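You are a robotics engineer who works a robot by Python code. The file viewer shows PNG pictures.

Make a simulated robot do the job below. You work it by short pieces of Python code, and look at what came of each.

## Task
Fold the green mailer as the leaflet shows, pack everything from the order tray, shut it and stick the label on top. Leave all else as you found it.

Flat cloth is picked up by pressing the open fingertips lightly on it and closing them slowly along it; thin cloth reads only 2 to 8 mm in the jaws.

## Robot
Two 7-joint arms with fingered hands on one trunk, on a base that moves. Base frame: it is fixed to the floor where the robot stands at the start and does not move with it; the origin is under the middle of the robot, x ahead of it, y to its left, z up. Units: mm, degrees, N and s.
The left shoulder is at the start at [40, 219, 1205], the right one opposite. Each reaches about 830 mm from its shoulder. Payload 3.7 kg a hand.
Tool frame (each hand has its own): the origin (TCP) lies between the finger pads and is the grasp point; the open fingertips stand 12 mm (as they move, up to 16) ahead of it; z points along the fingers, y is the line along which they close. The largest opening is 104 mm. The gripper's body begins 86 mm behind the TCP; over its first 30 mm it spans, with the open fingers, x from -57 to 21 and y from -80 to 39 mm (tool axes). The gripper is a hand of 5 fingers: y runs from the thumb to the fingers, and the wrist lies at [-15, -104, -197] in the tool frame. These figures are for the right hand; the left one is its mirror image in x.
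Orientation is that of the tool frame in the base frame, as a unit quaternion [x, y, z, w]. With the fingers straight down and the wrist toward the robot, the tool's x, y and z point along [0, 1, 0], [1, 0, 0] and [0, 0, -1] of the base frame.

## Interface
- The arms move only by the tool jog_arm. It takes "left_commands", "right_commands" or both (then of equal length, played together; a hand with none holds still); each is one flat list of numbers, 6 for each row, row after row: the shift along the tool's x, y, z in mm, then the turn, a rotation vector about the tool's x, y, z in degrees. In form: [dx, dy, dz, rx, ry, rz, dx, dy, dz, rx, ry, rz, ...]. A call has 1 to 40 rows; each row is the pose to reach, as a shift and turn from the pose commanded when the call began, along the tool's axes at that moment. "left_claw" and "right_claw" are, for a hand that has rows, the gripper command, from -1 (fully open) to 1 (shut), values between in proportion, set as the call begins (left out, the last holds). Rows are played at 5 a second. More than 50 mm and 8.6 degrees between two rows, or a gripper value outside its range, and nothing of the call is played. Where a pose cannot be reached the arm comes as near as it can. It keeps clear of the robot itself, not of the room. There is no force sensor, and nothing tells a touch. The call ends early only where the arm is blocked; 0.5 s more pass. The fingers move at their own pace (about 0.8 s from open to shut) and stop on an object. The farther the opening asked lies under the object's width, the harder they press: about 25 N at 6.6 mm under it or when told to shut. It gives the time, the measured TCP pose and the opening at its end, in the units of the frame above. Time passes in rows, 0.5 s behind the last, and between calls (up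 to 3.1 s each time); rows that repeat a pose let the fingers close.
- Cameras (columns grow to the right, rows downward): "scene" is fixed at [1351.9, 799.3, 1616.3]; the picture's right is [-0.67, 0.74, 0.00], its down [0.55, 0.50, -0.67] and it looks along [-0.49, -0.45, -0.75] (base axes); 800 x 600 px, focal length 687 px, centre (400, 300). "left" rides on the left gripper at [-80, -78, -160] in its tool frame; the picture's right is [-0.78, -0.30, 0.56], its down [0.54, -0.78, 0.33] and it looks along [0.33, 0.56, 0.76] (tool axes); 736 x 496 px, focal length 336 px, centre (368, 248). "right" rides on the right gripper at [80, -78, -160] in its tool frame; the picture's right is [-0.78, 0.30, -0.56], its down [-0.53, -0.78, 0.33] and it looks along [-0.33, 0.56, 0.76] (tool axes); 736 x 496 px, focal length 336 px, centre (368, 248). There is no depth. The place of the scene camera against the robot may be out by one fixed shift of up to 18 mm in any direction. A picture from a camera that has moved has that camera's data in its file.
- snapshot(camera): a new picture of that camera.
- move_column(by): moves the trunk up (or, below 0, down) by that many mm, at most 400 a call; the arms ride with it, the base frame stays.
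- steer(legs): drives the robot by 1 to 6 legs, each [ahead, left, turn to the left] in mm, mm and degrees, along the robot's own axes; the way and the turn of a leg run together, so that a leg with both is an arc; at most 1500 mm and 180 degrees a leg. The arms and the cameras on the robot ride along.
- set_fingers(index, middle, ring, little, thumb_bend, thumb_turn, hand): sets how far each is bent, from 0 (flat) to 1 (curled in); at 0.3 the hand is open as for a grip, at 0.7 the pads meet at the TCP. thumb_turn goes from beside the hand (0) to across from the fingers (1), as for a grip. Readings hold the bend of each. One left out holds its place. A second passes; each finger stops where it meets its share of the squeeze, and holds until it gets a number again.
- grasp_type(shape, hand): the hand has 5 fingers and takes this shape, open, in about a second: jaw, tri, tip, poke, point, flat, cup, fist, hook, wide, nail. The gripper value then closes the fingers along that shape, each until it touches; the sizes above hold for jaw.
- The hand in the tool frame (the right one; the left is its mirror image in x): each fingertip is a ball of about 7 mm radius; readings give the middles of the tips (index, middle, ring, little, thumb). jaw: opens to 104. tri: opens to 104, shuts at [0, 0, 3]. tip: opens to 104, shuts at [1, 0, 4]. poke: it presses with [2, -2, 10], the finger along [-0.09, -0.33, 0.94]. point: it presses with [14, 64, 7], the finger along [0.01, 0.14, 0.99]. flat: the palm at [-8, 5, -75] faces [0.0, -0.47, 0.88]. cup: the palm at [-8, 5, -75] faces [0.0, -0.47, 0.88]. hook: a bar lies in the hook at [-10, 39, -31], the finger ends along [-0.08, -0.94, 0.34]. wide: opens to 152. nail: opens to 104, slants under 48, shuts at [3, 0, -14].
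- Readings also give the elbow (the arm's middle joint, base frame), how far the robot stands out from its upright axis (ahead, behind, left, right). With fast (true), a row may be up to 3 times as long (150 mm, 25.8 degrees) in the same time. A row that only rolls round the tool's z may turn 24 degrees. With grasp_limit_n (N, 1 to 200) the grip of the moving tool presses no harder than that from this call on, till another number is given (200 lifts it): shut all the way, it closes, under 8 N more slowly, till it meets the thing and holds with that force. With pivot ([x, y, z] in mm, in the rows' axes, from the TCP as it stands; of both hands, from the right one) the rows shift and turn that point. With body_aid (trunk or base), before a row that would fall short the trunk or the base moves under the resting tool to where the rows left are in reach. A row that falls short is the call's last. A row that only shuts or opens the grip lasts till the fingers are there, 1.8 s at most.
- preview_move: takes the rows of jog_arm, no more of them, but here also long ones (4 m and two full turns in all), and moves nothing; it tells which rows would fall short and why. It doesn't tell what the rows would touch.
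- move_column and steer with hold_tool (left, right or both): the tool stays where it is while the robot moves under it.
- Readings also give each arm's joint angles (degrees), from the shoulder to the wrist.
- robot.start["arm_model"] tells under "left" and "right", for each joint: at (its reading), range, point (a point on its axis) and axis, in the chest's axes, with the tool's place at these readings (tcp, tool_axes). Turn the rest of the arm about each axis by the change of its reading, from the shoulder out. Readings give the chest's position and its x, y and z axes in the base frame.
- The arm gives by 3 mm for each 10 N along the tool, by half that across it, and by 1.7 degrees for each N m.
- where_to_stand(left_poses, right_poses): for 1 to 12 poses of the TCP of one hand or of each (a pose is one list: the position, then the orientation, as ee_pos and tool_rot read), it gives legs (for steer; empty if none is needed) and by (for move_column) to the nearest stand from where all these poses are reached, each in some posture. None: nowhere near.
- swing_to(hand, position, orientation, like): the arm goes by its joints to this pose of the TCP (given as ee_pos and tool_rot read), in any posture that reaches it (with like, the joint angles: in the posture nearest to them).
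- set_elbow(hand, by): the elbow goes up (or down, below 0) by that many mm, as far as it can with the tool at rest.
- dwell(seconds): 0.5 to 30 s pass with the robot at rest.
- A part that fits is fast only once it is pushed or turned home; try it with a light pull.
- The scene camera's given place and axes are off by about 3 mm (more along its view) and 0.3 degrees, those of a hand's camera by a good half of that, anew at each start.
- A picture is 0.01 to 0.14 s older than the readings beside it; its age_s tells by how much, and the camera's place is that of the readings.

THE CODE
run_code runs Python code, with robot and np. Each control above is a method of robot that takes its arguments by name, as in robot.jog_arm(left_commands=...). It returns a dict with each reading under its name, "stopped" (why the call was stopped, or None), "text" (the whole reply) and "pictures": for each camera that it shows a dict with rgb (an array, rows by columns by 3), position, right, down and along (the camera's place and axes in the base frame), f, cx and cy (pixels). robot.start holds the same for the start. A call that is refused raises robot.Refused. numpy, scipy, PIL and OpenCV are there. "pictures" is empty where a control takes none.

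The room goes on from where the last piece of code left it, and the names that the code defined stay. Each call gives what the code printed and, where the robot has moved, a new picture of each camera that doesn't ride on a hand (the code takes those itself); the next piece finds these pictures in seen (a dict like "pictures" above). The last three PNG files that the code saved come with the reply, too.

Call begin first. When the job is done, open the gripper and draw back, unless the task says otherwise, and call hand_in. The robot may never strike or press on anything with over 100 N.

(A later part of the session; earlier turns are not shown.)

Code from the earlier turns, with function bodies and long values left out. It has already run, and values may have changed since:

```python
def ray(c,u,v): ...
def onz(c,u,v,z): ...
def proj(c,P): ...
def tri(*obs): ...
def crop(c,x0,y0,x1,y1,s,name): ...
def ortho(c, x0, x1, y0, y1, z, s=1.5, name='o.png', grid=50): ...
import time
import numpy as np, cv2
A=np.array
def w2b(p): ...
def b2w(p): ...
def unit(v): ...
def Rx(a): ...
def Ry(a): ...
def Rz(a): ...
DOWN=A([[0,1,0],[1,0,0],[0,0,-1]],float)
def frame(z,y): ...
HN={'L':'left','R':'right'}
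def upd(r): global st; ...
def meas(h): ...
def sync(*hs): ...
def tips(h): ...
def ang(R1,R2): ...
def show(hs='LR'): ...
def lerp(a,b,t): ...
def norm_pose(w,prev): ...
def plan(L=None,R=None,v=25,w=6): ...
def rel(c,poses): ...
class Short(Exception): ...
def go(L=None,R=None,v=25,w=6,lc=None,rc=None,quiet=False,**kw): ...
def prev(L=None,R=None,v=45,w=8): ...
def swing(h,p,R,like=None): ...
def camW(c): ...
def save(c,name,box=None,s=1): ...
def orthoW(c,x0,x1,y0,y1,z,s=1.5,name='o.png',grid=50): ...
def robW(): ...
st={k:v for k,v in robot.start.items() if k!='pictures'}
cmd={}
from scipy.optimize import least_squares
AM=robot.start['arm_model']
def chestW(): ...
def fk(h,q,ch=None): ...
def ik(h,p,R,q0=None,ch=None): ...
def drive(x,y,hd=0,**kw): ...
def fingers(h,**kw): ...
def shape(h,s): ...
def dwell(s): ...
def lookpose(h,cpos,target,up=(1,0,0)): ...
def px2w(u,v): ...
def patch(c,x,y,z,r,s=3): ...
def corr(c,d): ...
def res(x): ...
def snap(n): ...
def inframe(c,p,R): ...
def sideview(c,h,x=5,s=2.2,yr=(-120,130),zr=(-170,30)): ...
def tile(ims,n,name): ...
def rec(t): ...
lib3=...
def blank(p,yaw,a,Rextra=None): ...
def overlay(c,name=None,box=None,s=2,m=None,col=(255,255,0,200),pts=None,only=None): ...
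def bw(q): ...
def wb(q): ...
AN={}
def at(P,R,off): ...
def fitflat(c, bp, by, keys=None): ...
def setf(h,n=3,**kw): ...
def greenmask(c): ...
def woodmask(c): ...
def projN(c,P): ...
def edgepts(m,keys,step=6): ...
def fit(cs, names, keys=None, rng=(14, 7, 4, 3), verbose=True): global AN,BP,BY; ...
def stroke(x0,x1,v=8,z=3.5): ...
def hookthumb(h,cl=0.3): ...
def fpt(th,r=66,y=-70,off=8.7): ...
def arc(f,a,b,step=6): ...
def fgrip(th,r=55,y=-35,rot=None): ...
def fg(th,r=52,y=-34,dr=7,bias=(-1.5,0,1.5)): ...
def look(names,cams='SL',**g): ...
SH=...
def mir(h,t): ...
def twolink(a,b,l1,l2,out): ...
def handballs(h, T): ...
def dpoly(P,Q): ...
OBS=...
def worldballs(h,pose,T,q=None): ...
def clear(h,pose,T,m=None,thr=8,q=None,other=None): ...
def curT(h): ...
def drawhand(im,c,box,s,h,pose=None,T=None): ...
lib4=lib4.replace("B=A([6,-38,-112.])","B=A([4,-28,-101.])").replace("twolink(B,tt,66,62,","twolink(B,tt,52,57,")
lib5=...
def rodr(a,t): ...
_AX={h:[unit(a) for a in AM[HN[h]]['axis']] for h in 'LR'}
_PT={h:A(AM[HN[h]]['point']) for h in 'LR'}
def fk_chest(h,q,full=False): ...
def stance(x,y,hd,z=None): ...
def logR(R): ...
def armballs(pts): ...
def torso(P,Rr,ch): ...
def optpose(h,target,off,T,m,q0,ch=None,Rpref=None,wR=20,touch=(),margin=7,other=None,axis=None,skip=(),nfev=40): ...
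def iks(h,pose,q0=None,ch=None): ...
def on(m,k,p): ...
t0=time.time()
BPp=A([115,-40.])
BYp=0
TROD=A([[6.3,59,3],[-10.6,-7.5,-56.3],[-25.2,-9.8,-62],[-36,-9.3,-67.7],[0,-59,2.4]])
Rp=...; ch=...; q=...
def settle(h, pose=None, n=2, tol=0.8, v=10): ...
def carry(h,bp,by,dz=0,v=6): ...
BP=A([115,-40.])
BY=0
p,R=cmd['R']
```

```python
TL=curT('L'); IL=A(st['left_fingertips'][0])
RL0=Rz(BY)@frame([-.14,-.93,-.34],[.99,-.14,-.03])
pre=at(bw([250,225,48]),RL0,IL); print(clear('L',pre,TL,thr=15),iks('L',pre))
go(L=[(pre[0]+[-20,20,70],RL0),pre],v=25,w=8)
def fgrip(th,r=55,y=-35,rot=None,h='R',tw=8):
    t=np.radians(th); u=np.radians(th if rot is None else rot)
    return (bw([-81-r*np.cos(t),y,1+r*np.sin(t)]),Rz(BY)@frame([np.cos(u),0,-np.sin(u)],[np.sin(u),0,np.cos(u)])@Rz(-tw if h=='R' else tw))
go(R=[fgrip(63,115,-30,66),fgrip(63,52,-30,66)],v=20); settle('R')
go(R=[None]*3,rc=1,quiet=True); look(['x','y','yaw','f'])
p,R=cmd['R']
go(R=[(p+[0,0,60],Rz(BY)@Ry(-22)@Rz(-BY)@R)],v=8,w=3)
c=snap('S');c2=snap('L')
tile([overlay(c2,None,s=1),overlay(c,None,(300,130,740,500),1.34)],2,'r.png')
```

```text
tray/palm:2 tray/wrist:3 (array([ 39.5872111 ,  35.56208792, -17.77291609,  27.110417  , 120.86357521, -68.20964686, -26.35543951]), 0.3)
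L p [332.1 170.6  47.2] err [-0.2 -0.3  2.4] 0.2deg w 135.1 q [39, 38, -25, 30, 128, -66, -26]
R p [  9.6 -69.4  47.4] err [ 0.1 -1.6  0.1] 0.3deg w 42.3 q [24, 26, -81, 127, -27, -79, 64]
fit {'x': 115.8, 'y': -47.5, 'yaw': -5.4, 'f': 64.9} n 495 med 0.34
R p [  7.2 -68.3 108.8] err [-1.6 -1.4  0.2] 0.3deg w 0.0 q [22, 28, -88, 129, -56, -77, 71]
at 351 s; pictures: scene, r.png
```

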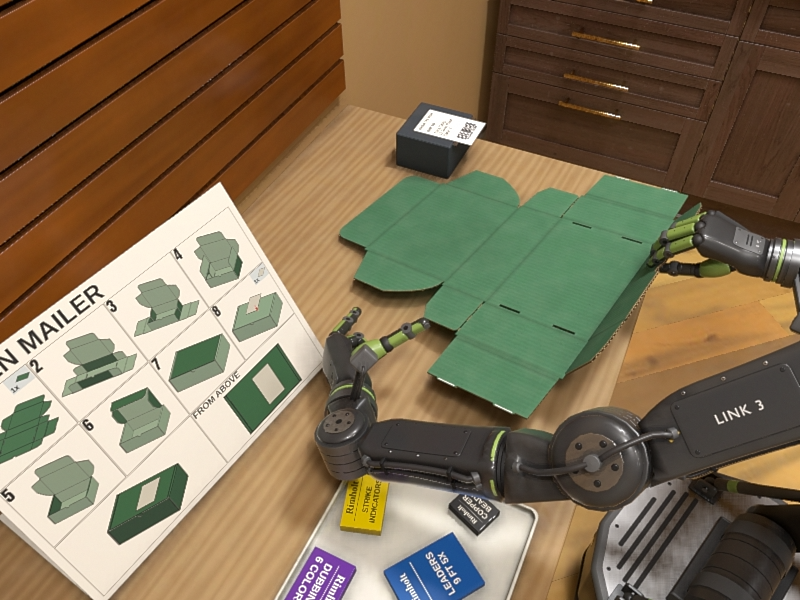

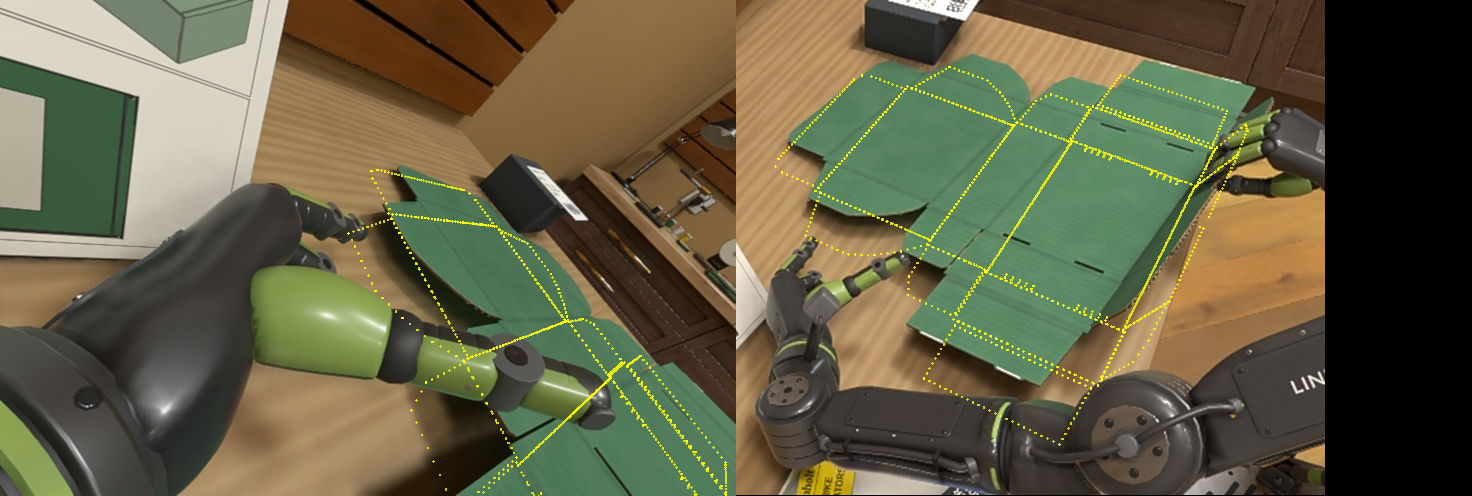

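```python
lib3=lib3.replace("B=T(Rz(yaw)@(Rextra if Rextra is not None else np.eye(3)),[p[0],p[1],p[2] if len(p)>2 else 1.0])","B=T(Rz(yaw)@Ry(g('pitch'))@Rx(g('roll')),[p[0],p[1],1.0+g('z')])")
exec(lib3)
AN.update(z=45,pitch=4,roll=0,f=55);BY=-8;BP=A([120,-50.])
fit([c,c2],['x','y','yaw','z','pitch','roll','f','b','lid'],rng=(20,14,10,7,4,3))
m=blank(BP,BY,AN);print(m['dL'].round(),m['t'].round()[[3,4]])
tile([overlay(c2,None,s=1),overlay(c,None,(300,130,740,500),1.34)],2,'r.png')
```

```text
fit {'x': 119.6, 'y': -56.2, 'yaw': -10.8, 'z': 49.6, 'pitch': 7.7, 'roll': 2.4, 'f': 54.7, 'b': -0.0, 'lid': 1.7} n 489 med 0.31
[[300.  28.  34.]
 [304.  42.  34.]
 [324.  57.  33.]
 [351.  72.  31.]
 [379.  82.  29.]
 [437.  71.  23.]
 [446.   0.  18.]] [[516. -24.   9.]
 [519. -38.   8.]]
at 351 s; pictures: r.png
```

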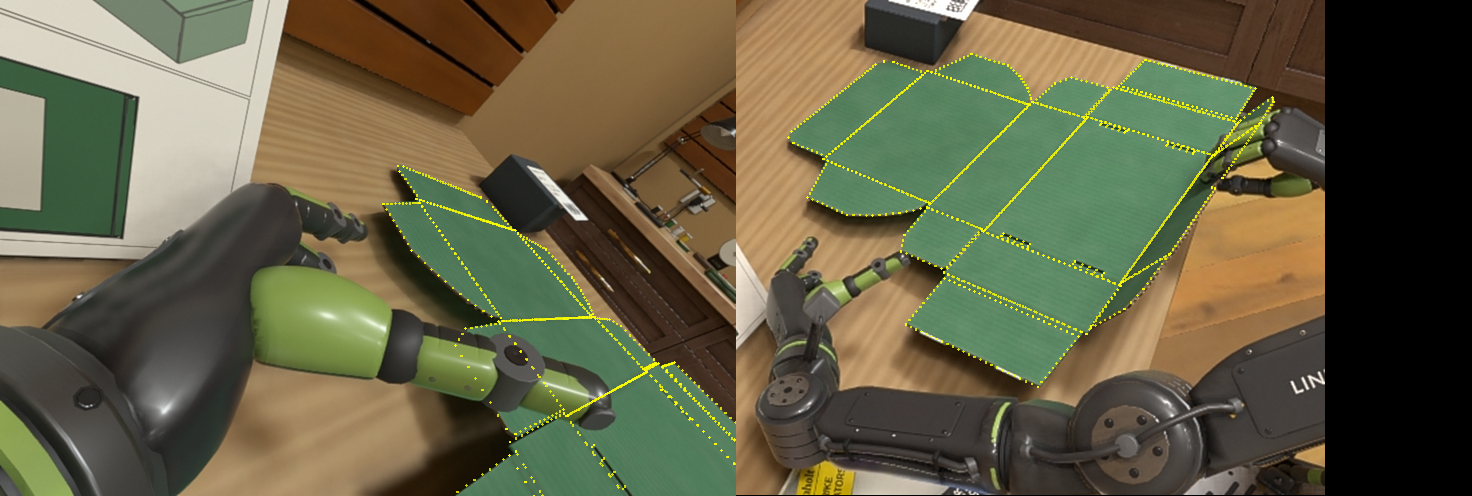

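```python
p,R=cmd['R']
go(R=[(p+[0,0,5],Rz(7)@Rz(BY)@Ry(-12)@Rz(-BY)@R)],v=8,w=2)
AN.update(pitch=0,z=62);BY=-5;BP=A([122,-42.])
c=snap('S');c2=snap('L')
fit([c,c2],['x','y','yaw','z','pitch','roll','f','b'],rng=(25,20,14,10,7,4,3))
m=blank(BP,BY,AN);print(m['dL'].round(),m['t'].round()[[3,4]])
tile([overlay(c2,None,s=1),overlay(c,None,(300,130,740,500),1.34)],2,'r.png')
```

```text
R p [  8.3 -66.3 111.9] err [-0.5  0.6 -1.7] 0.2deg w 0.0 q [23, 33, -92, 124, -73, -67, 84]
fit {'x': 124.8, 'y': -41.2, 'yaw': -3.7, 'z': 59.0, 'pitch': 8.6, 'roll': 1.4, 'f': 43.3, 'b': -1.0} n 494 med 0.25
[[293.  65.  37.]
 [295.  79.  37.]
 [313.  97.  36.]
 [338. 115.  33.]
 [364. 128.  30.]
 [423. 125.  22.]
 [441.  55.  17.]] [[513.  40.   6.]
 [517.  26.   5.]]
at 353 s; pictures: scene, r.png
```

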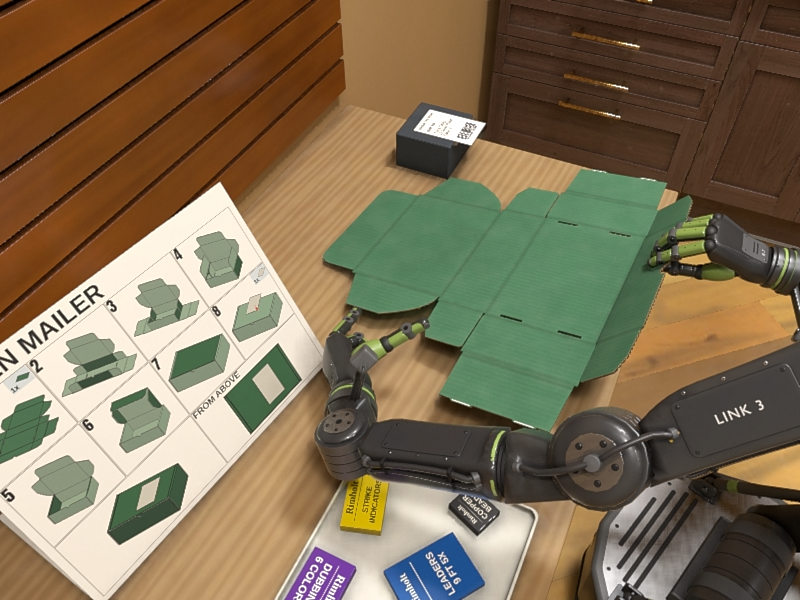

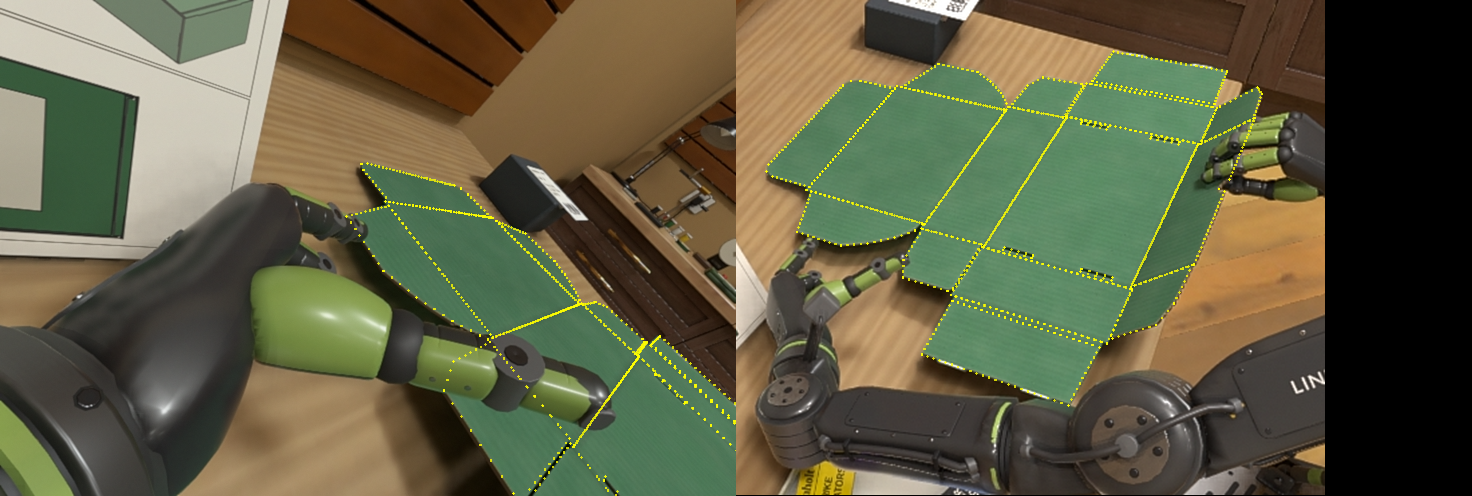

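```python
p,R=cmd['R']
go(R=[(p+[35,0,85],Rz(BY)@Ry(32)@Rz(-BY)@R)],v=8,w=3)
AN.update(pitch=18,z=122,f=55);BP=A([140,-42.])
c=snap('S');c2=snap('L')
fit([c,c2],['x','y','yaw','z','pitch','roll','f','b','lid'],rng=(25,20,14,10,7,4,3))
m=blank(BP,BY,AN);print(m['dL'].round(),m['t'].round()[[3,4]])
tile([overlay(c2,None,s=1),overlay(c,None,(300,100,760,480),1.3)],2,'r.png')
```

```text
R p [ 43.6 -66.6 198.7] err [-0.2  0.3  0.1] 0.1deg w 0.0 q [43, 22, -69, 140, -1, -92, 54]
fit {'x': 137.1, 'y': -46.2, 'yaw': -6.4, 'z': 118.1, 'pitch': 18.4, 'roll': 0.8, 'f': 60.0, 'b': 0.5, 'lid': 0.8} n 499 med 0.44
[[304.  53.  70.]
 [307.  67.  70.]
 [325.  84.  66.]
 [350. 101.  59.]
 [376. 113.  51.]
 [432. 107.  34.]
 [446.  37.  26.]] [[515.  18.   5.]
 [518.   5.   3.]]
at 356 s; pictures: scene, r.png
```

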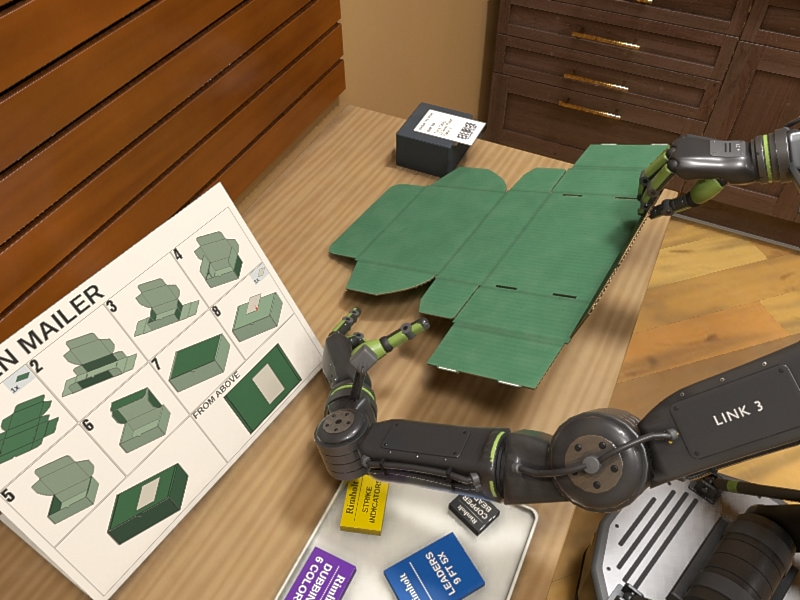

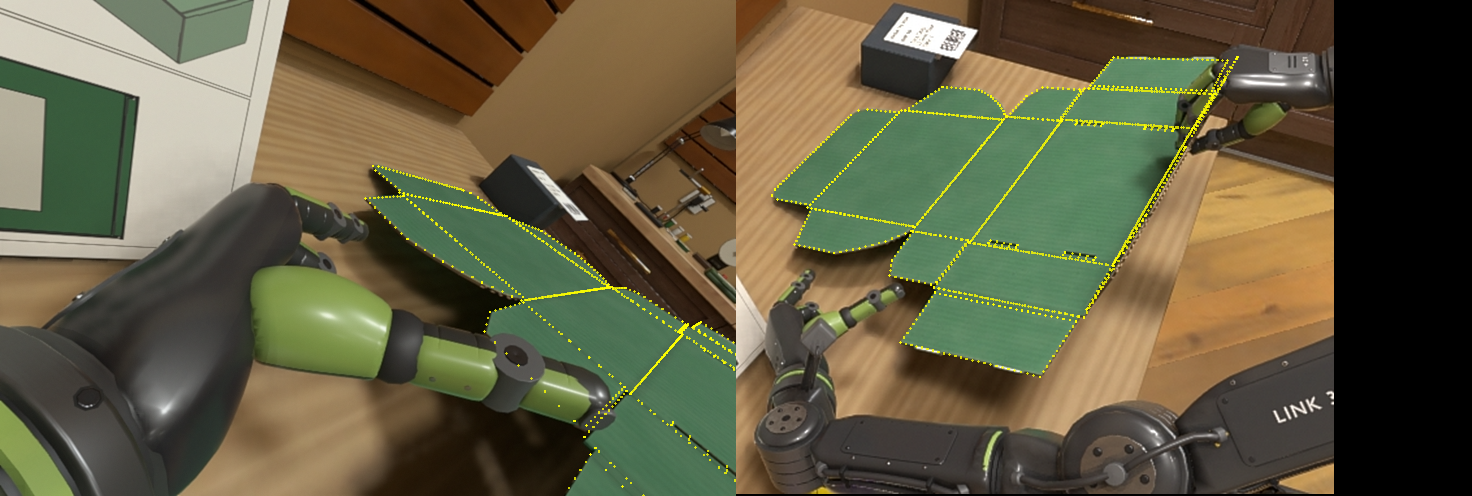

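```python
q=A(st['left_joint angles'])
pose,q,cost=optpose('L',A([366,72,35.]),IL,TL,m,q,None,RL0,wR=25,touch=('indT','indM'),margin=6)
print(cost,pose[0].round(),pose[1].round(2).T.tolist(),q.round(),clear('L',pose,TL,m,thr=10))
mid=(pose[0]-pose[1][:,2]*65*A([1,1,0]),pose[1]); print(clear('L',mid,TL,m,thr=10))
```

```text
10.3 [311.  88.  36.] [[-0.04, 0.32, -0.95], [0.97, -0.2, -0.11], [-0.22, -0.93, -0.3]] [ 32.  38. -34.  50. 132. -48. -14.] dL/indM:-4 dL/indP:-4 table/palm:3 table/litM:4 table/litP:4 iL/wrist:5 tray/wrist:7 dL/indT:8
tray/wrist:-5 table/palm:3 table/litM:4 table/litP:4 tray/palm:7
at 356 s; pictures: none, as the robot has not moved
```

```python
RL1=frame([-.2,-.91,-.37],[.97,-.2,-.1])
w1=at([378,135,39],RL1,IL);w2=at([370,92,37],RL1,IL);w3=at([368,74,55],RL1,IL)
for w in (w1,w2,w3): print(clear('L',w,TL,m,thr=8))
go(L=[w1],v=12,quiet=True); print(tips('L')[0])
go(L=[w2,w3],v=6); print(tips('L')[0],st['left_fingertips'][0])
c=snap('S');c2=snap('L');AN['pitch']=15
fit([c,c2],['x','y','yaw','z','pitch','roll','f','b','lid'],rng=(20,14,10,7,4,3))
tile([overlay(c2,None,s=1),overlay(c,None,(300,100,760,480),1.3)],2,'r.png')
```

```text
dL/indM:-2 dL/indT:6
dL/indT:-6 dL/indM:-3 iL/wrist:-2 dL/indP:8
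[375.59297041 135.35322937  40.39807736]
L p [312.3  90.4  56.8] err [-0.6  1.2  1.3] 0.5deg w 134.3 q [30, 41, -32, 59, 124, -44, -6]
[366.67378072  73.83921462  55.72514292] [-6.0, 56.4, 4.2]
fit {'x': 137.3, 'y': -52.4, 'yaw': -9.8, 'z': 127.5, 'pitch': 16.8, 'roll': 0.7, 'f': 59.6, 'b': -1.7, 'lid': 3.3} n 461 med 0.47
at 359 s; pictures: scene, r.png
```

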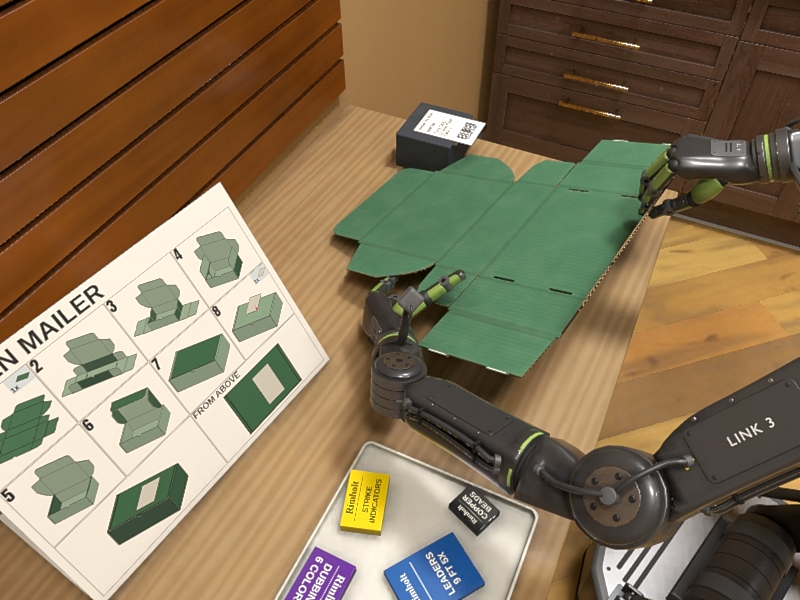

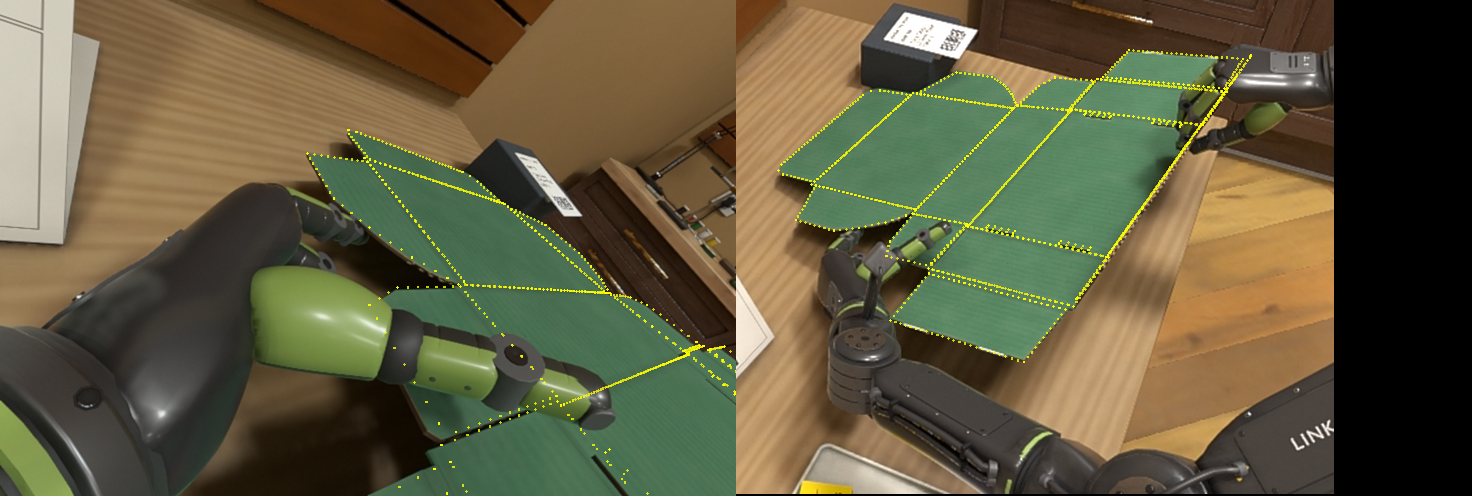

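```python
p,R=cmd['R']
go(R=[(p+[-12,0,-75],Rz(6)@Rz(BY)@Ry(-14)@Rz(-BY)@R)],L=[at([368,74,62],RL1,IL)],v=6,w=2)
AN.update(pitch=2,z=70,b=-3,lid=0);BY=-4;BP=A([130,-42.])
c=snap('S');c2=snap('L')
fit([c,c2],['x','y','yaw','z','pitch','roll','f','b','lid','dL'],rng=(25,20,14,10,7,4,3))
m=blank(BP,BY,AN);print(m['dL'].round(),np.linalg.inv(m['_b'])@np.r_[tips('L')[0],1])
tile([overlay(c2,None,s=1),overlay(c,None,(300,100,760,480),1.3)],2,'r.png')
```

```text
L p [312.3  89.4  64.9] err [-0.7  0.2  2.4] 0.4deg w 133.5 q [30, 42, -32, 62, 123, -42, -4]
R p [ 31.3 -66.3 122.4] err [-0.5  0.5 -1.2] 0.2deg w 0.0 q [30, 34, -81, 133, -34, -64, 63]
fit {'x': 140.9, 'y': 8.7, 'yaw': -11.7, 'z': 85.8, 'pitch': 5.8, 'roll': 4.0, 'f': 62.9, 'b': 5.9, 'lid': -7.2, 'dL': 27.5} n 305 med 0.76
[[324.  89.  86.]
 [329. 100.  93.]
 [349. 113. 101.]
 [377. 125. 109.]
 [406. 132. 113.]
 [463. 120. 106.]
 [469.  59.  68.]] [126.35189643 107.19538745 -20.23514585   1.        ]
at 363 s; pictures: scene, r.png
```

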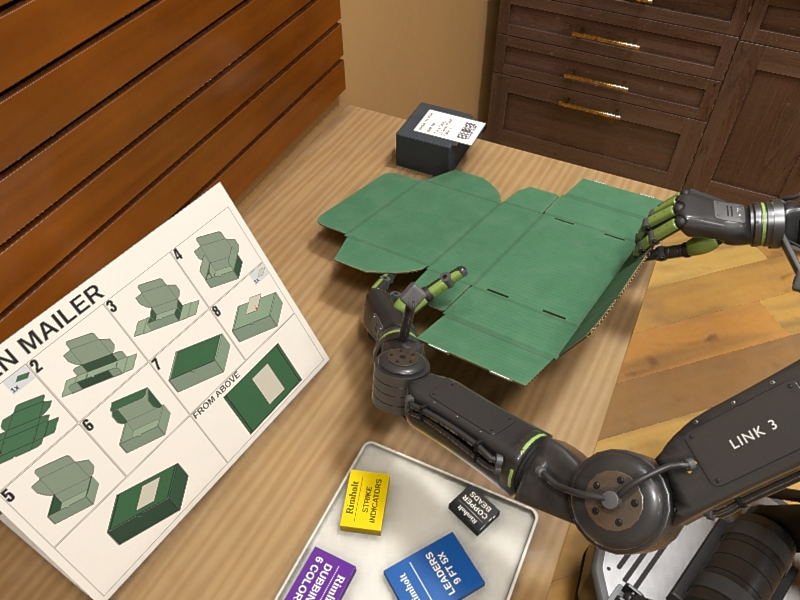

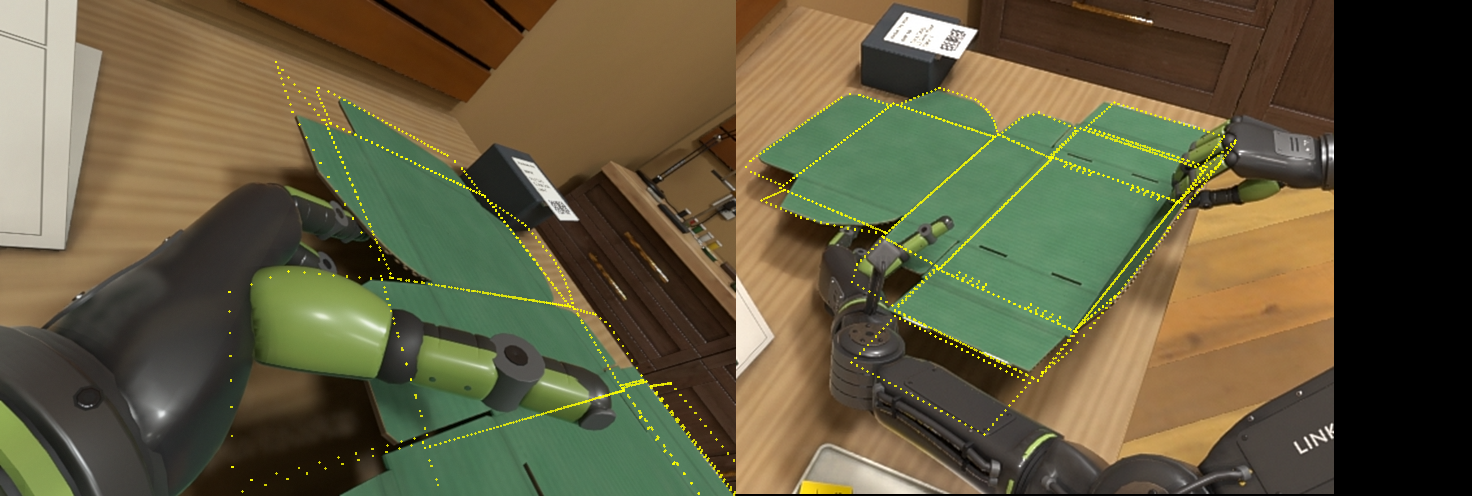

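```python
def fitpts(obs,names,prior=0.03):
    global BP,BY,AN
    v0=A([BP[0] if n=='x' else BP[1] if n=='y' else BY if n=='yaw' else AN.get(n,0.) for n in names],float)
    def mk(v):
        d=dict(zip(names,v)); a={**AN,**{k:d[k] for k in d if k not in('x','y','yaw')}}
        return blank([d.get('x',BP[0]),d.get('y',BP[1])],d.get('yaw',BY),a),d,a
    def f(v):
        m=mk(v)[0]; return np.r_[np.ravel([proj(c,on(m,k,[*p,0]))-uv for c,k,p,uv in obs]),(v-v0)*prior]
    s=least_squares(f,v0); _,d,AN=mk(s.x); BP=A([d.get('x',BP[0]),d.get('y',BP[1])]); BY=d.get('yaw',BY)
    print('pts',{k:round(float(x),1) for k,x in d.items()},np.abs(s.fun[:2*len(obs)]).max().round(1))
AN.update(dL=0,lid=0,b=0)
fitpts([(c,'iL',(-75,76),(526,385)),(c,'dL',(130,68),(335,261)),(c,'iR',(75,-76),(585,179)),(c,'base',(43.5,122),(498,292)),(c,'base',(-43.5,122),(552,315)),(c,'base',(43.5,-122),(565,221)),(c,'base',(-43.5,-122),(619,237)),(c2,'dL',(130,68),(296,117)),(c,'dR',(130,-68),(456,170))],['x','y','yaw','z','pitch','roll','b'])
fit([c,c2],['x','y','yaw','z','pitch','roll','f','b','lid','dL','oL'],rng=(5,4,3))
m=blank(BP,BY,AN);print(np.linalg.inv(m['_b'])@np.r_[tips('L')[0],1]); print(clear('L',meas('L'),curT('L'),m,thr=20,q=st['left_joint angles']))
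tile([overlay(c2,None,s=1),overlay(c,None,(300,100,760,480),1.3)],2,'r.png')
```

```text
pts {'x': 139.7, 'y': -42.7, 'yaw': -7.7, 'z': 78.6, 'pitch': 8.0, 'roll': 10.1, 'b': 2.2} 4.4
fit {'x': 141.0, 'y': -42.2, 'yaw': -8.1, 'z': 74.5, 'pitch': 4.6, 'roll': 9.4, 'f': 60.6, 'b': -1.3, 'lid': 0.3, 'dL': 1.6, 'oL': 5.8} n 469 med 0.34
[126.44587208 143.53068105 -13.59863074   1.        ]
iL/wrist:-6 dL/indM:0 iL/palm:5 dL/indT:6 dL/indP:7 beL/midT:14 beL/midM:15
at 363 s; pictures: r.png
```

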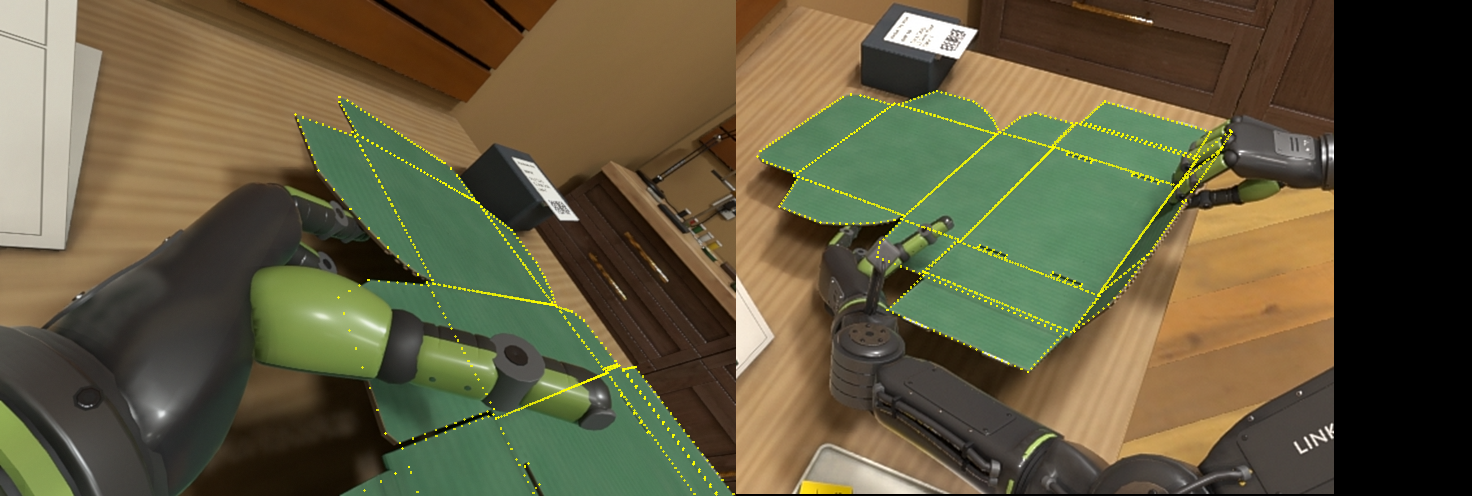

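```python
RL2=Rz(-13)@RL1
w=at([362,72,62],RL2,IL); print(iks('L',w),clear('L',w,TL,m,thr=20))
p,R=cmd['R']
go(L=[w],R=[p+[-8,0,0]],v=6,w=2)
c=snap('S');c2=snap('L');AN.update(oL=0,roll=4,z=62);BP=A([130,-44.]);BY=-5
fit([c,c2],['x','y','yaw','z','pitch','roll','f','b'],rng=(20,14,10,7,4,3))
m=blank(BP,BY,AN);print(np.linalg.inv(m['_b'])@np.r_[tips('L')[0],1]); print(clear('L',meas('L'),curT('L'),m,thr=20,q=st['left_joint angles']))
tile([overlay(c2,None,s=1),overlay(c,None,(300,100,760,480),1.3)],2,'r.png')
```

```text
(array([ 41.81448915,  34.97018823, -29.06313096,  37.62332982, 119.97506371, -66.59618169, -16.93016351]), 0.3) dL/indM:3 dL/indP:6 dL/indT:10
L p [311.9 101.2  62.1] err [ 0.2  2.  -0.4] 0.3deg w 133.4 q [42, 37, -33, 40, 124, -65, -17]
R p [ 22.9 -65.9 124.4] err [-0.9  1.   0.8] 0.4deg w 0.0 q [28, 34, -82, 134, -35, -64, 63]
fit {'x': 135.9, 'y': -45.6, 'yaw': -8.1, 'z': 77.2, 'pitch': 1.8, 'roll': 5.1, 'f': 59.3, 'b': -2.3} n 468 med 0.53
[125.93318495 146.86433615 -16.54732396   1.        ]
dL/indM:1 dL/indP:6 dL/indT:9
at 364 s; pictures: scene, r.png
```

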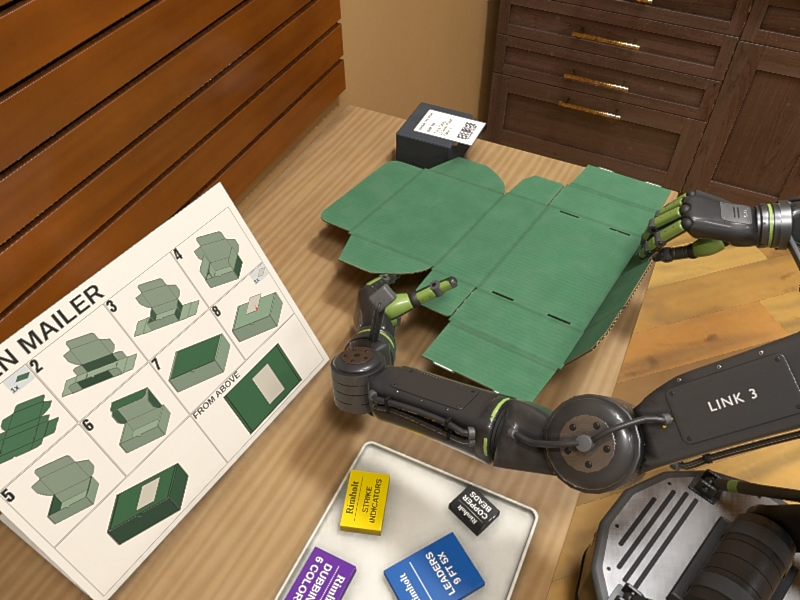

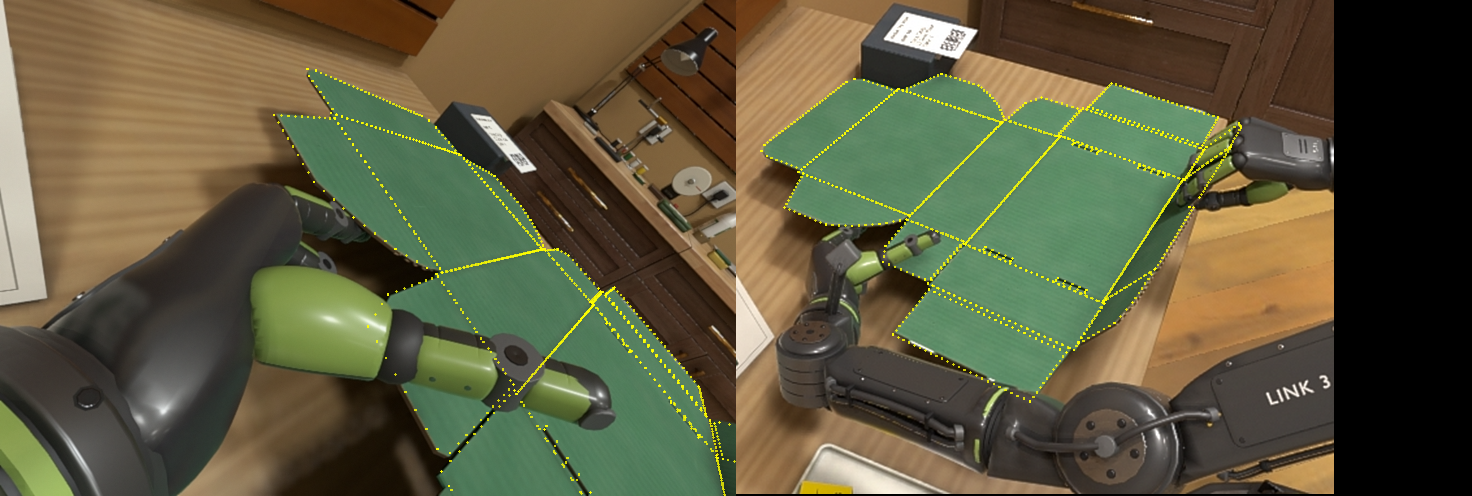

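```python
p,R=cmd['R']
for dz,pit,z in ((-40,-5,55),(-80,-12,20)):
    go(R=[(p+[-12,3,dz],R)],v=6,w=2,quiet=True)
    c=snap('S');c2=snap('L');AN.update(pitch=pit,z=z,roll=3)
    fit([c,c2],['x','y','yaw','z','pitch','roll','f','b'],rng=(20,14,10,7,4,3))
    m=blank(BP,BY,AN);print(np.linalg.inv(m['_b'])@np.r_[tips('L')[0],1],m['base'][:,2].round()); print(clear('L',meas('L'),curT('L'),m,thr=15,q=st['left_joint angles']))
tile([overlay(c2,None,s=1),overlay(c,None,(300,100,760,480),1.3)],2,'r.png')
```

```text
fit {'x': 127.2, 'y': -44.0, 'yaw': -8.5, 'z': 50.9, 'pitch': -5.1, 'roll': 5.4, 'f': 60.1, 'b': -1.9} n 452 med 0.4
[133.08191131 147.91515477 -17.37548499   1.        ] [33. 57. 71. 47.]
dL/indM:0 dL/indP:3 dL/indT:10
fit {'x': 129.1, 'y': -46.3, 'yaw': -8.1, 'z': 28.1, 'pitch': -13.6, 'roll': 1.2, 'f': 62.4, 'b': -0.4} n 450 med 0.54
[133.20965291 149.46668298 -19.42345536   1.        ] [ 7. 13. 51. 45.]
dL/indM:0 dL/indP:2 dL/indT:12
at 368 s; pictures: scene, r.png
```

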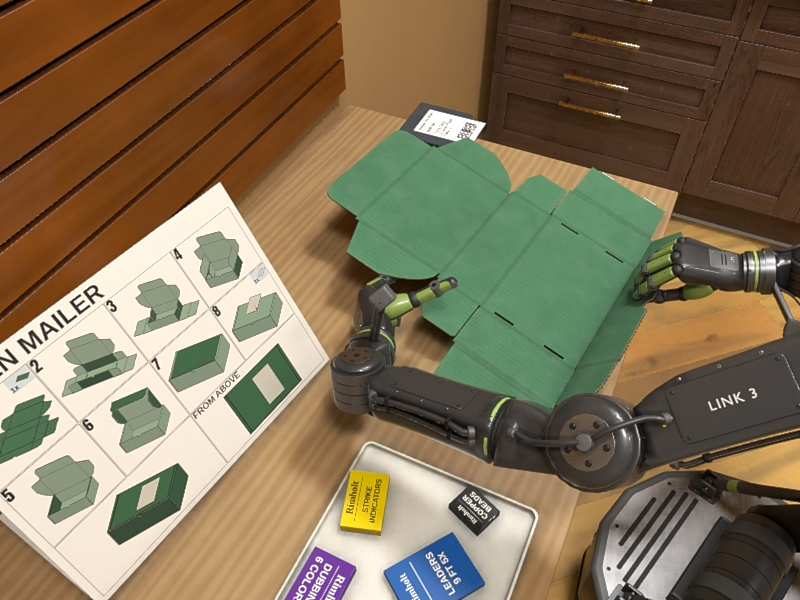

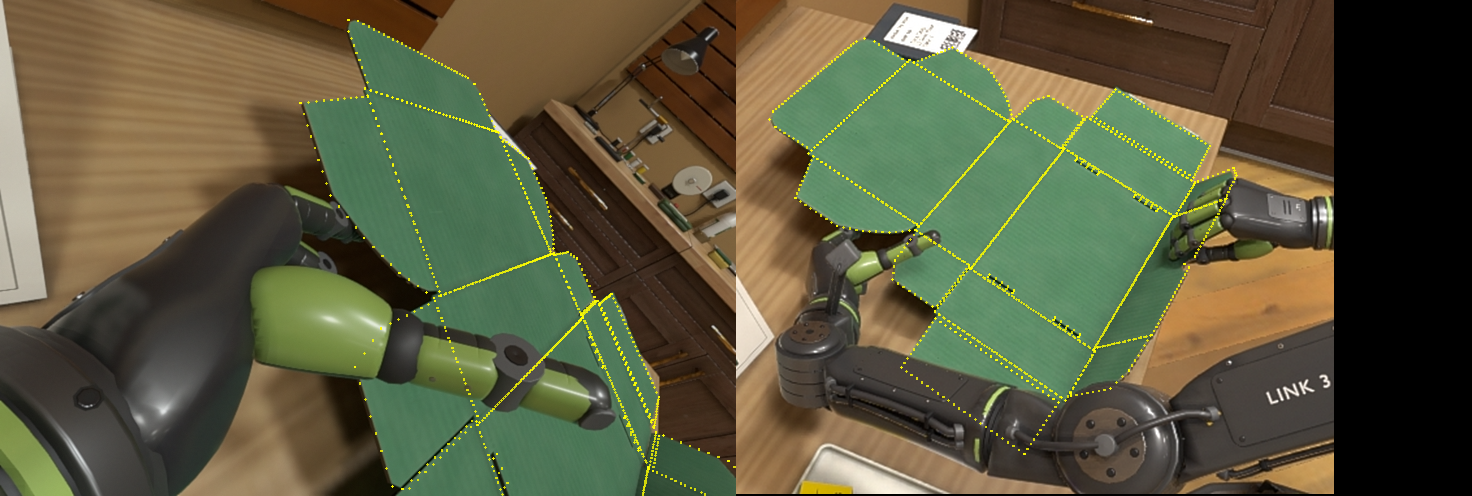

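```python
p,R=cmd['R']
go(R=[p+[0,0,-8]],v=4,quiet=True); go(R=[None],rc=0.1,quiet=True)
p,R=cmd['R']; go(R=[p-R[:,2]*50],v=15,quiet=True)
AN.update(z=21,pitch=-15,roll=0);cs=look(['x','y','yaw','z','pitch','roll','f','b'])
RHr=Rz(BY+15)@DOWN
go(R=[(cmd['R'][0]+[10,0,60],Ry(-20)@DOWN),(bw([-20,25,120]),RHr)],rc=-0.15,v=25,w=8)
m=blank(BP,BY,AN)
go(R=[bw([-20,25,45])],v=15,quiet=True)
go(R=[bw([-20,25,16])],L=[at([358,70,66],RL2,IL)],v=4,quiet=True)
go(R=[bw([-20,25,8.5])],v=3)
AN.update(z=0,pitch=0,roll=0,b=33);c=snap('S');c2=snap('L')
fit([c,c2],['x','y','yaw','f','b','lid','dL'],rng=(20,14,10,7,4,3))
m=blank(BP,BY,AN);print(np.linalg.inv(m['_b'])@np.r_[tips('L')[0],1]); print(clear('L',meas('L'),curT('L'),m,thr=15,q=st['left_joint angles']))
tile([overlay(c2,None,s=1),overlay(c,None,(300,100,760,480),1.3)],2,'r.png')
```

```text
fit {'x': 130.7, 'y': -48.0, 'yaw': -7.5, 'z': 33.6, 'pitch': -8.9, 'roll': 5.3, 'f': 55.6, 'b': -0.3} n 443 med 0.56
R p [115.  -20.1 122.3] err [0.9 0.5 2.3] 0.3deg w 57.8 q [43, 1, -58, 105, 16, -95, 40]
R p [117.4 -20.7  14.4] err [ 3.2 -0.1  5.9] 1.0deg w 58.9 q [34, 5, -64, 96, 8, -77, 42]
fit {'x': 135.7, 'y': -50.2, 'yaw': -7.8, 'f': 55.8, 'b': 24.6, 'lid': 2.6, 'dL': 26.0} n 392 med 0.38
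[137.29737134 148.50812582   7.11532305   1.        ]
dL/indM:1 dL/indT:1 dL/indP:4
at 378 s; pictures: scene, r.png
```

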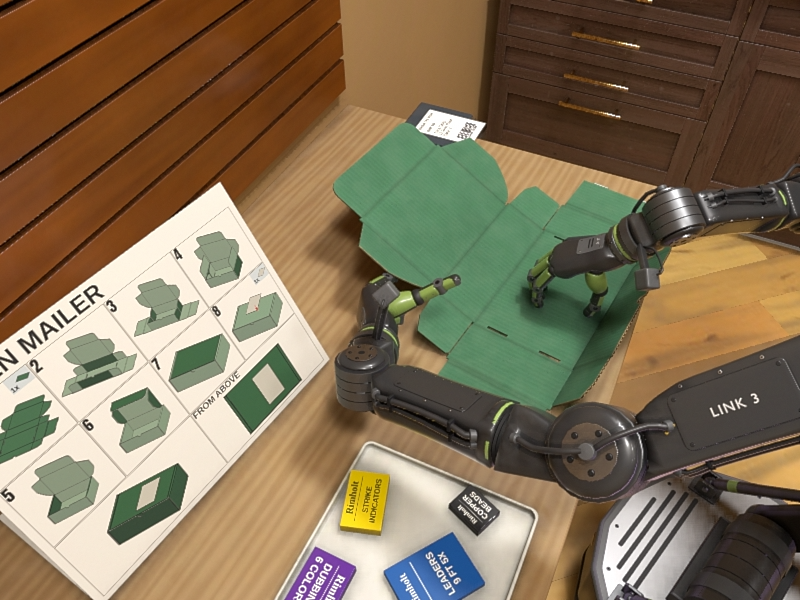

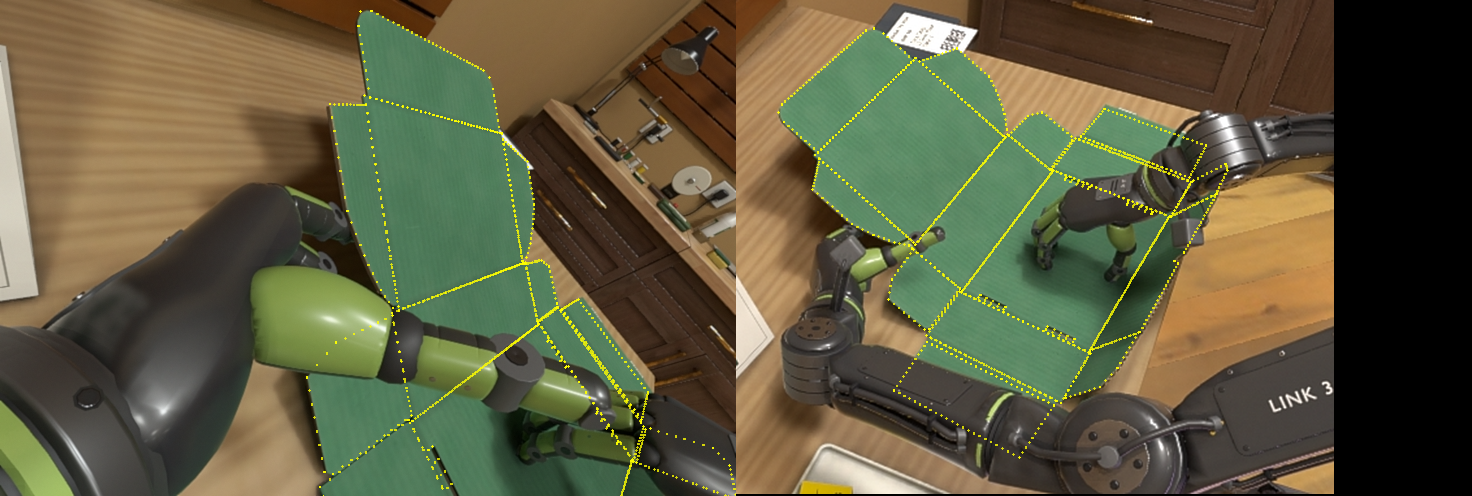

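```python
oth=worldballs('R',meas('R'),curT('R'),st['right_joint angles'])
q=A(st['left_joint angles']);Rp=cmd['L'][1];path=[]
for th,rho,y,dl in ((29,138,128,24),(35,138,112,22),(48,135,106,18),(62,128,104,15),(78,120,102,15),(94,112,100,15),(108,110,100,15),(120,110,100,15)):
    m=blank(BP,BY,{**AN,'b':th,'dL':dl,'lid':3})
    pose,q,cost=optpose('L',on(m,'b',[rho,y,-7 if y<120 else -3]),IL,TL,m,q,None,Rp,wR=15,touch=('indT','indM','indP'),other=oth,margin=5)
    Rp=pose[1];path.append(pose); print(th,cost,pose[0].round(),pose[1][:,2].round(2),pose[1][:,1].round(2),q.round(),clear('L',pose,TL,m,thr=6,other=oth),'|',clear('R',meas('R'),curT('R'),m,thr=-0.5))
```

```text
29 0.7 [304.  76.  66.] [-0.4  -0.84 -0.37] [ 0.92 -0.39 -0.09] [ 38.  35. -28.  46. 117. -62. -12.] dL/indM:1 dL/indP:1 dL/indT:2 lid/indT:4 | 
35 1.3 [298.  63.  73.] [-0.42 -0.84 -0.33] [ 0.9  -0.43 -0.06] [ 38.  32. -24.  45. 116. -66. -14.] dL/indM:-1 lid/indM:-1 dL/indP:1 lid/indT:2 dL/indT:3 dL/palm:4 dL/midM:5 | 
48 2.5 [280.  65.  91.] [-0.52 -0.81 -0.27] [ 0.84 -0.54  0.01] [ 40.  30. -19.  40. 116. -76. -19.] dL/indM:0 lid/indM:0 lid/indT:1 dL/indP:4 dL/midM:4 | 
62 1.8 [254.  71. 103.] [-0.59 -0.77 -0.24] [ 0.79 -0.61  0.04] [ 38.  31. -18.  44. 118. -81. -19.] lid/indM:1 lid/indT:1 dL/indM:2 dL/midM:5 | 
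78 1.2 [222.  76. 108.] [-0.62 -0.75 -0.23] [ 0.76 -0.65  0.06] [ 32.  35. -19.  54. 122. -80. -18.] lid/indT:1 lid/indM:2 dL/indM:3 dL/midM:5 | 
94 2.0 [191.  80. 108.] [-0.65 -0.69 -0.33] [ 0.73 -0.69  0.  ] [ 26.  40. -20.  67. 119. -77. -12.] lid/indT:0 lid/indM:2 beL/litM:5 beL/litP:5 dL/indM:5 dL/midM:5 dL/midP:6 | 
108 0.8 [165.  84. 104.] [-0.64 -0.68 -0.35] [ 0.73 -0.68 -0.01] [ 20.  43. -19.  76. 120. -72. -10.] lid/indT:0 lid/indM:3 beL/litM:5 beL/litP:5 dL/midM:5 dL/midP:5 dL/rinM:5 dL/rinP:5 dL/indM:6 | 
120 1.1 [145.  88.  94.] [-0.66 -0.66 -0.36] [ 0.7  -0.71  0.02] [ 18.  45. -21.  78. 123. -72. -15.] lid/indT:0 beL/litP:4 lid/indM:4 beL/litM:5 dL/rinM:5 dL/rinP:5 dL/thM:5 | lid/palm:-4 lid/rinP:-2
at 378 s; pictures: none, as the robot has not moved
```

```python
go(L=path[:4],v=6,w=3)
AN.update(b=60,dL=12);c=snap('S');c2=snap('L');c3=snap('R')
fit([c,c2,c3],['x','y','yaw','b','lid','dL'],rng=(20,14,10,7,4,3))
m=blank(BP,BY,AN);print(np.linalg.inv(m['_b'])@np.r_[tips('L')[0],1],st['left_fingertips'][0]); print(clear('L',meas('L'),curT('L'),m,thr=10))
tile([overlay(c2,None,s=1),overlay(c,None,(300,60,760,440),1.3)],2,'r.png')
```

```text
L p [255.9  72.5 104.3] err [1.9 1.6 1.5] 0.7deg w 136.6 q [39, 36, -31, 46, 130, -76, -21]
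fit {'x': 124.4, 'y': -63.9, 'yaw': -15.0, 'b': 52.1, 'lid': 12.4, 'dL': 197.7} n 450 med 0.62
[126.87325622 139.22849335  18.84958305   1.        ] [-6.9, 58.7, 3.2]
at 382 s; pictures: scene, r.png
```

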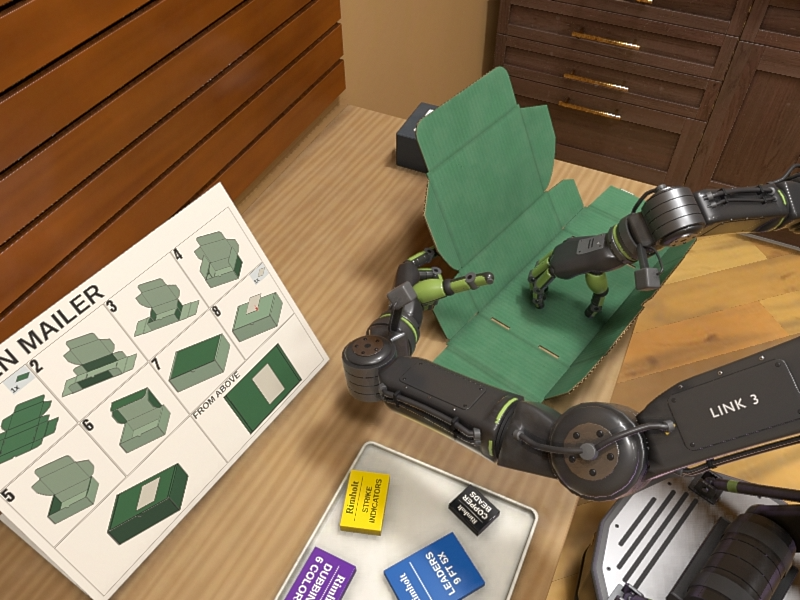

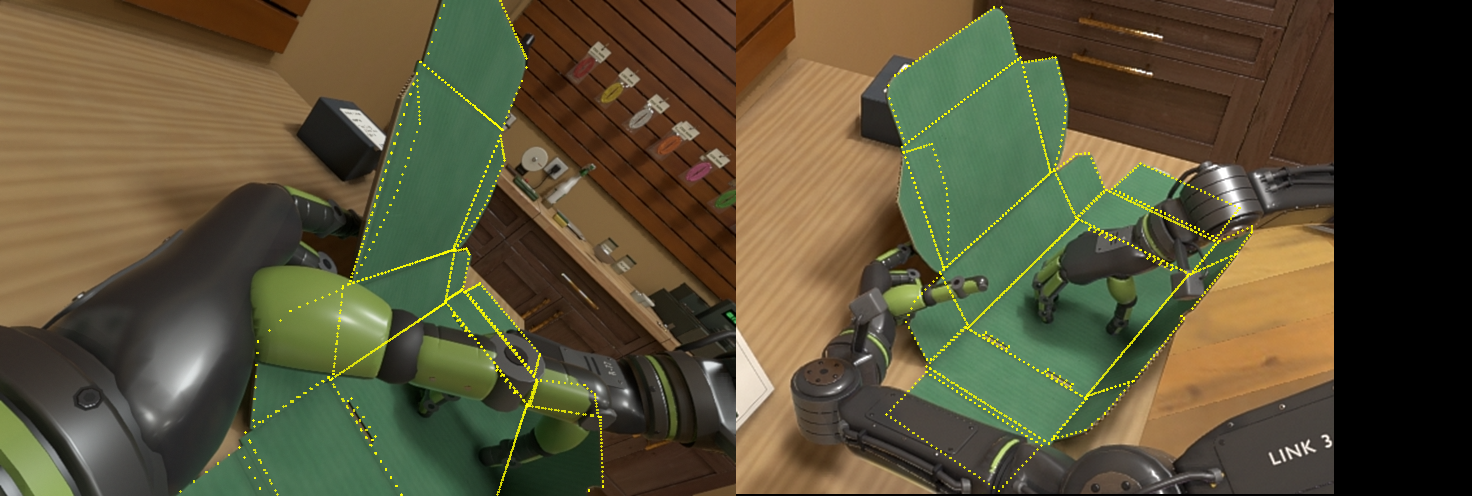

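```python
AN['dL']=50
c=snap('S');c2=snap('L');c3=snap('R')
fit([c,c2,c3],['x','y','yaw','b','lid'],rng=(5,4,3),keys=['lid','t','dR','beR','iR','oR','f','feR','feL','iL'])
fitpts([(c,'dL',(71,68),(424,215)),(c2,'dL',(71,68),(371,180))],['dL'])
m=blank(BP,BY,AN);print(np.linalg.inv(m['_lid'])@np.r_[tips('L')[0],1],np.linalg.inv(m['_dL'])@np.r_[tips('L')[0],1]); print(clear('L',meas('L'),curT('L'),m,thr=12))
tile([overlay(c2,None,(230,40,480,290),3),overlay(c,None,(370,130,520,330),3.75)],2,'r.png');save(c3,'a.png')
```

```text
fit {'x': 124.6, 'y': -63.4, 'yaw': -14.9, 'b': 56.9, 'lid': 5.9} n 368 med 0.53
pts {'dL': 22.0} 35.4
[ 50.61571935 138.55573789   2.84373934   1.        ] [50.61571935 21.04918541 -5.44687825  1.        ]
dL/indT:-3 dL/indM:-1 dL/indP:7
at 382 s; pictures: r.png, a.png
```

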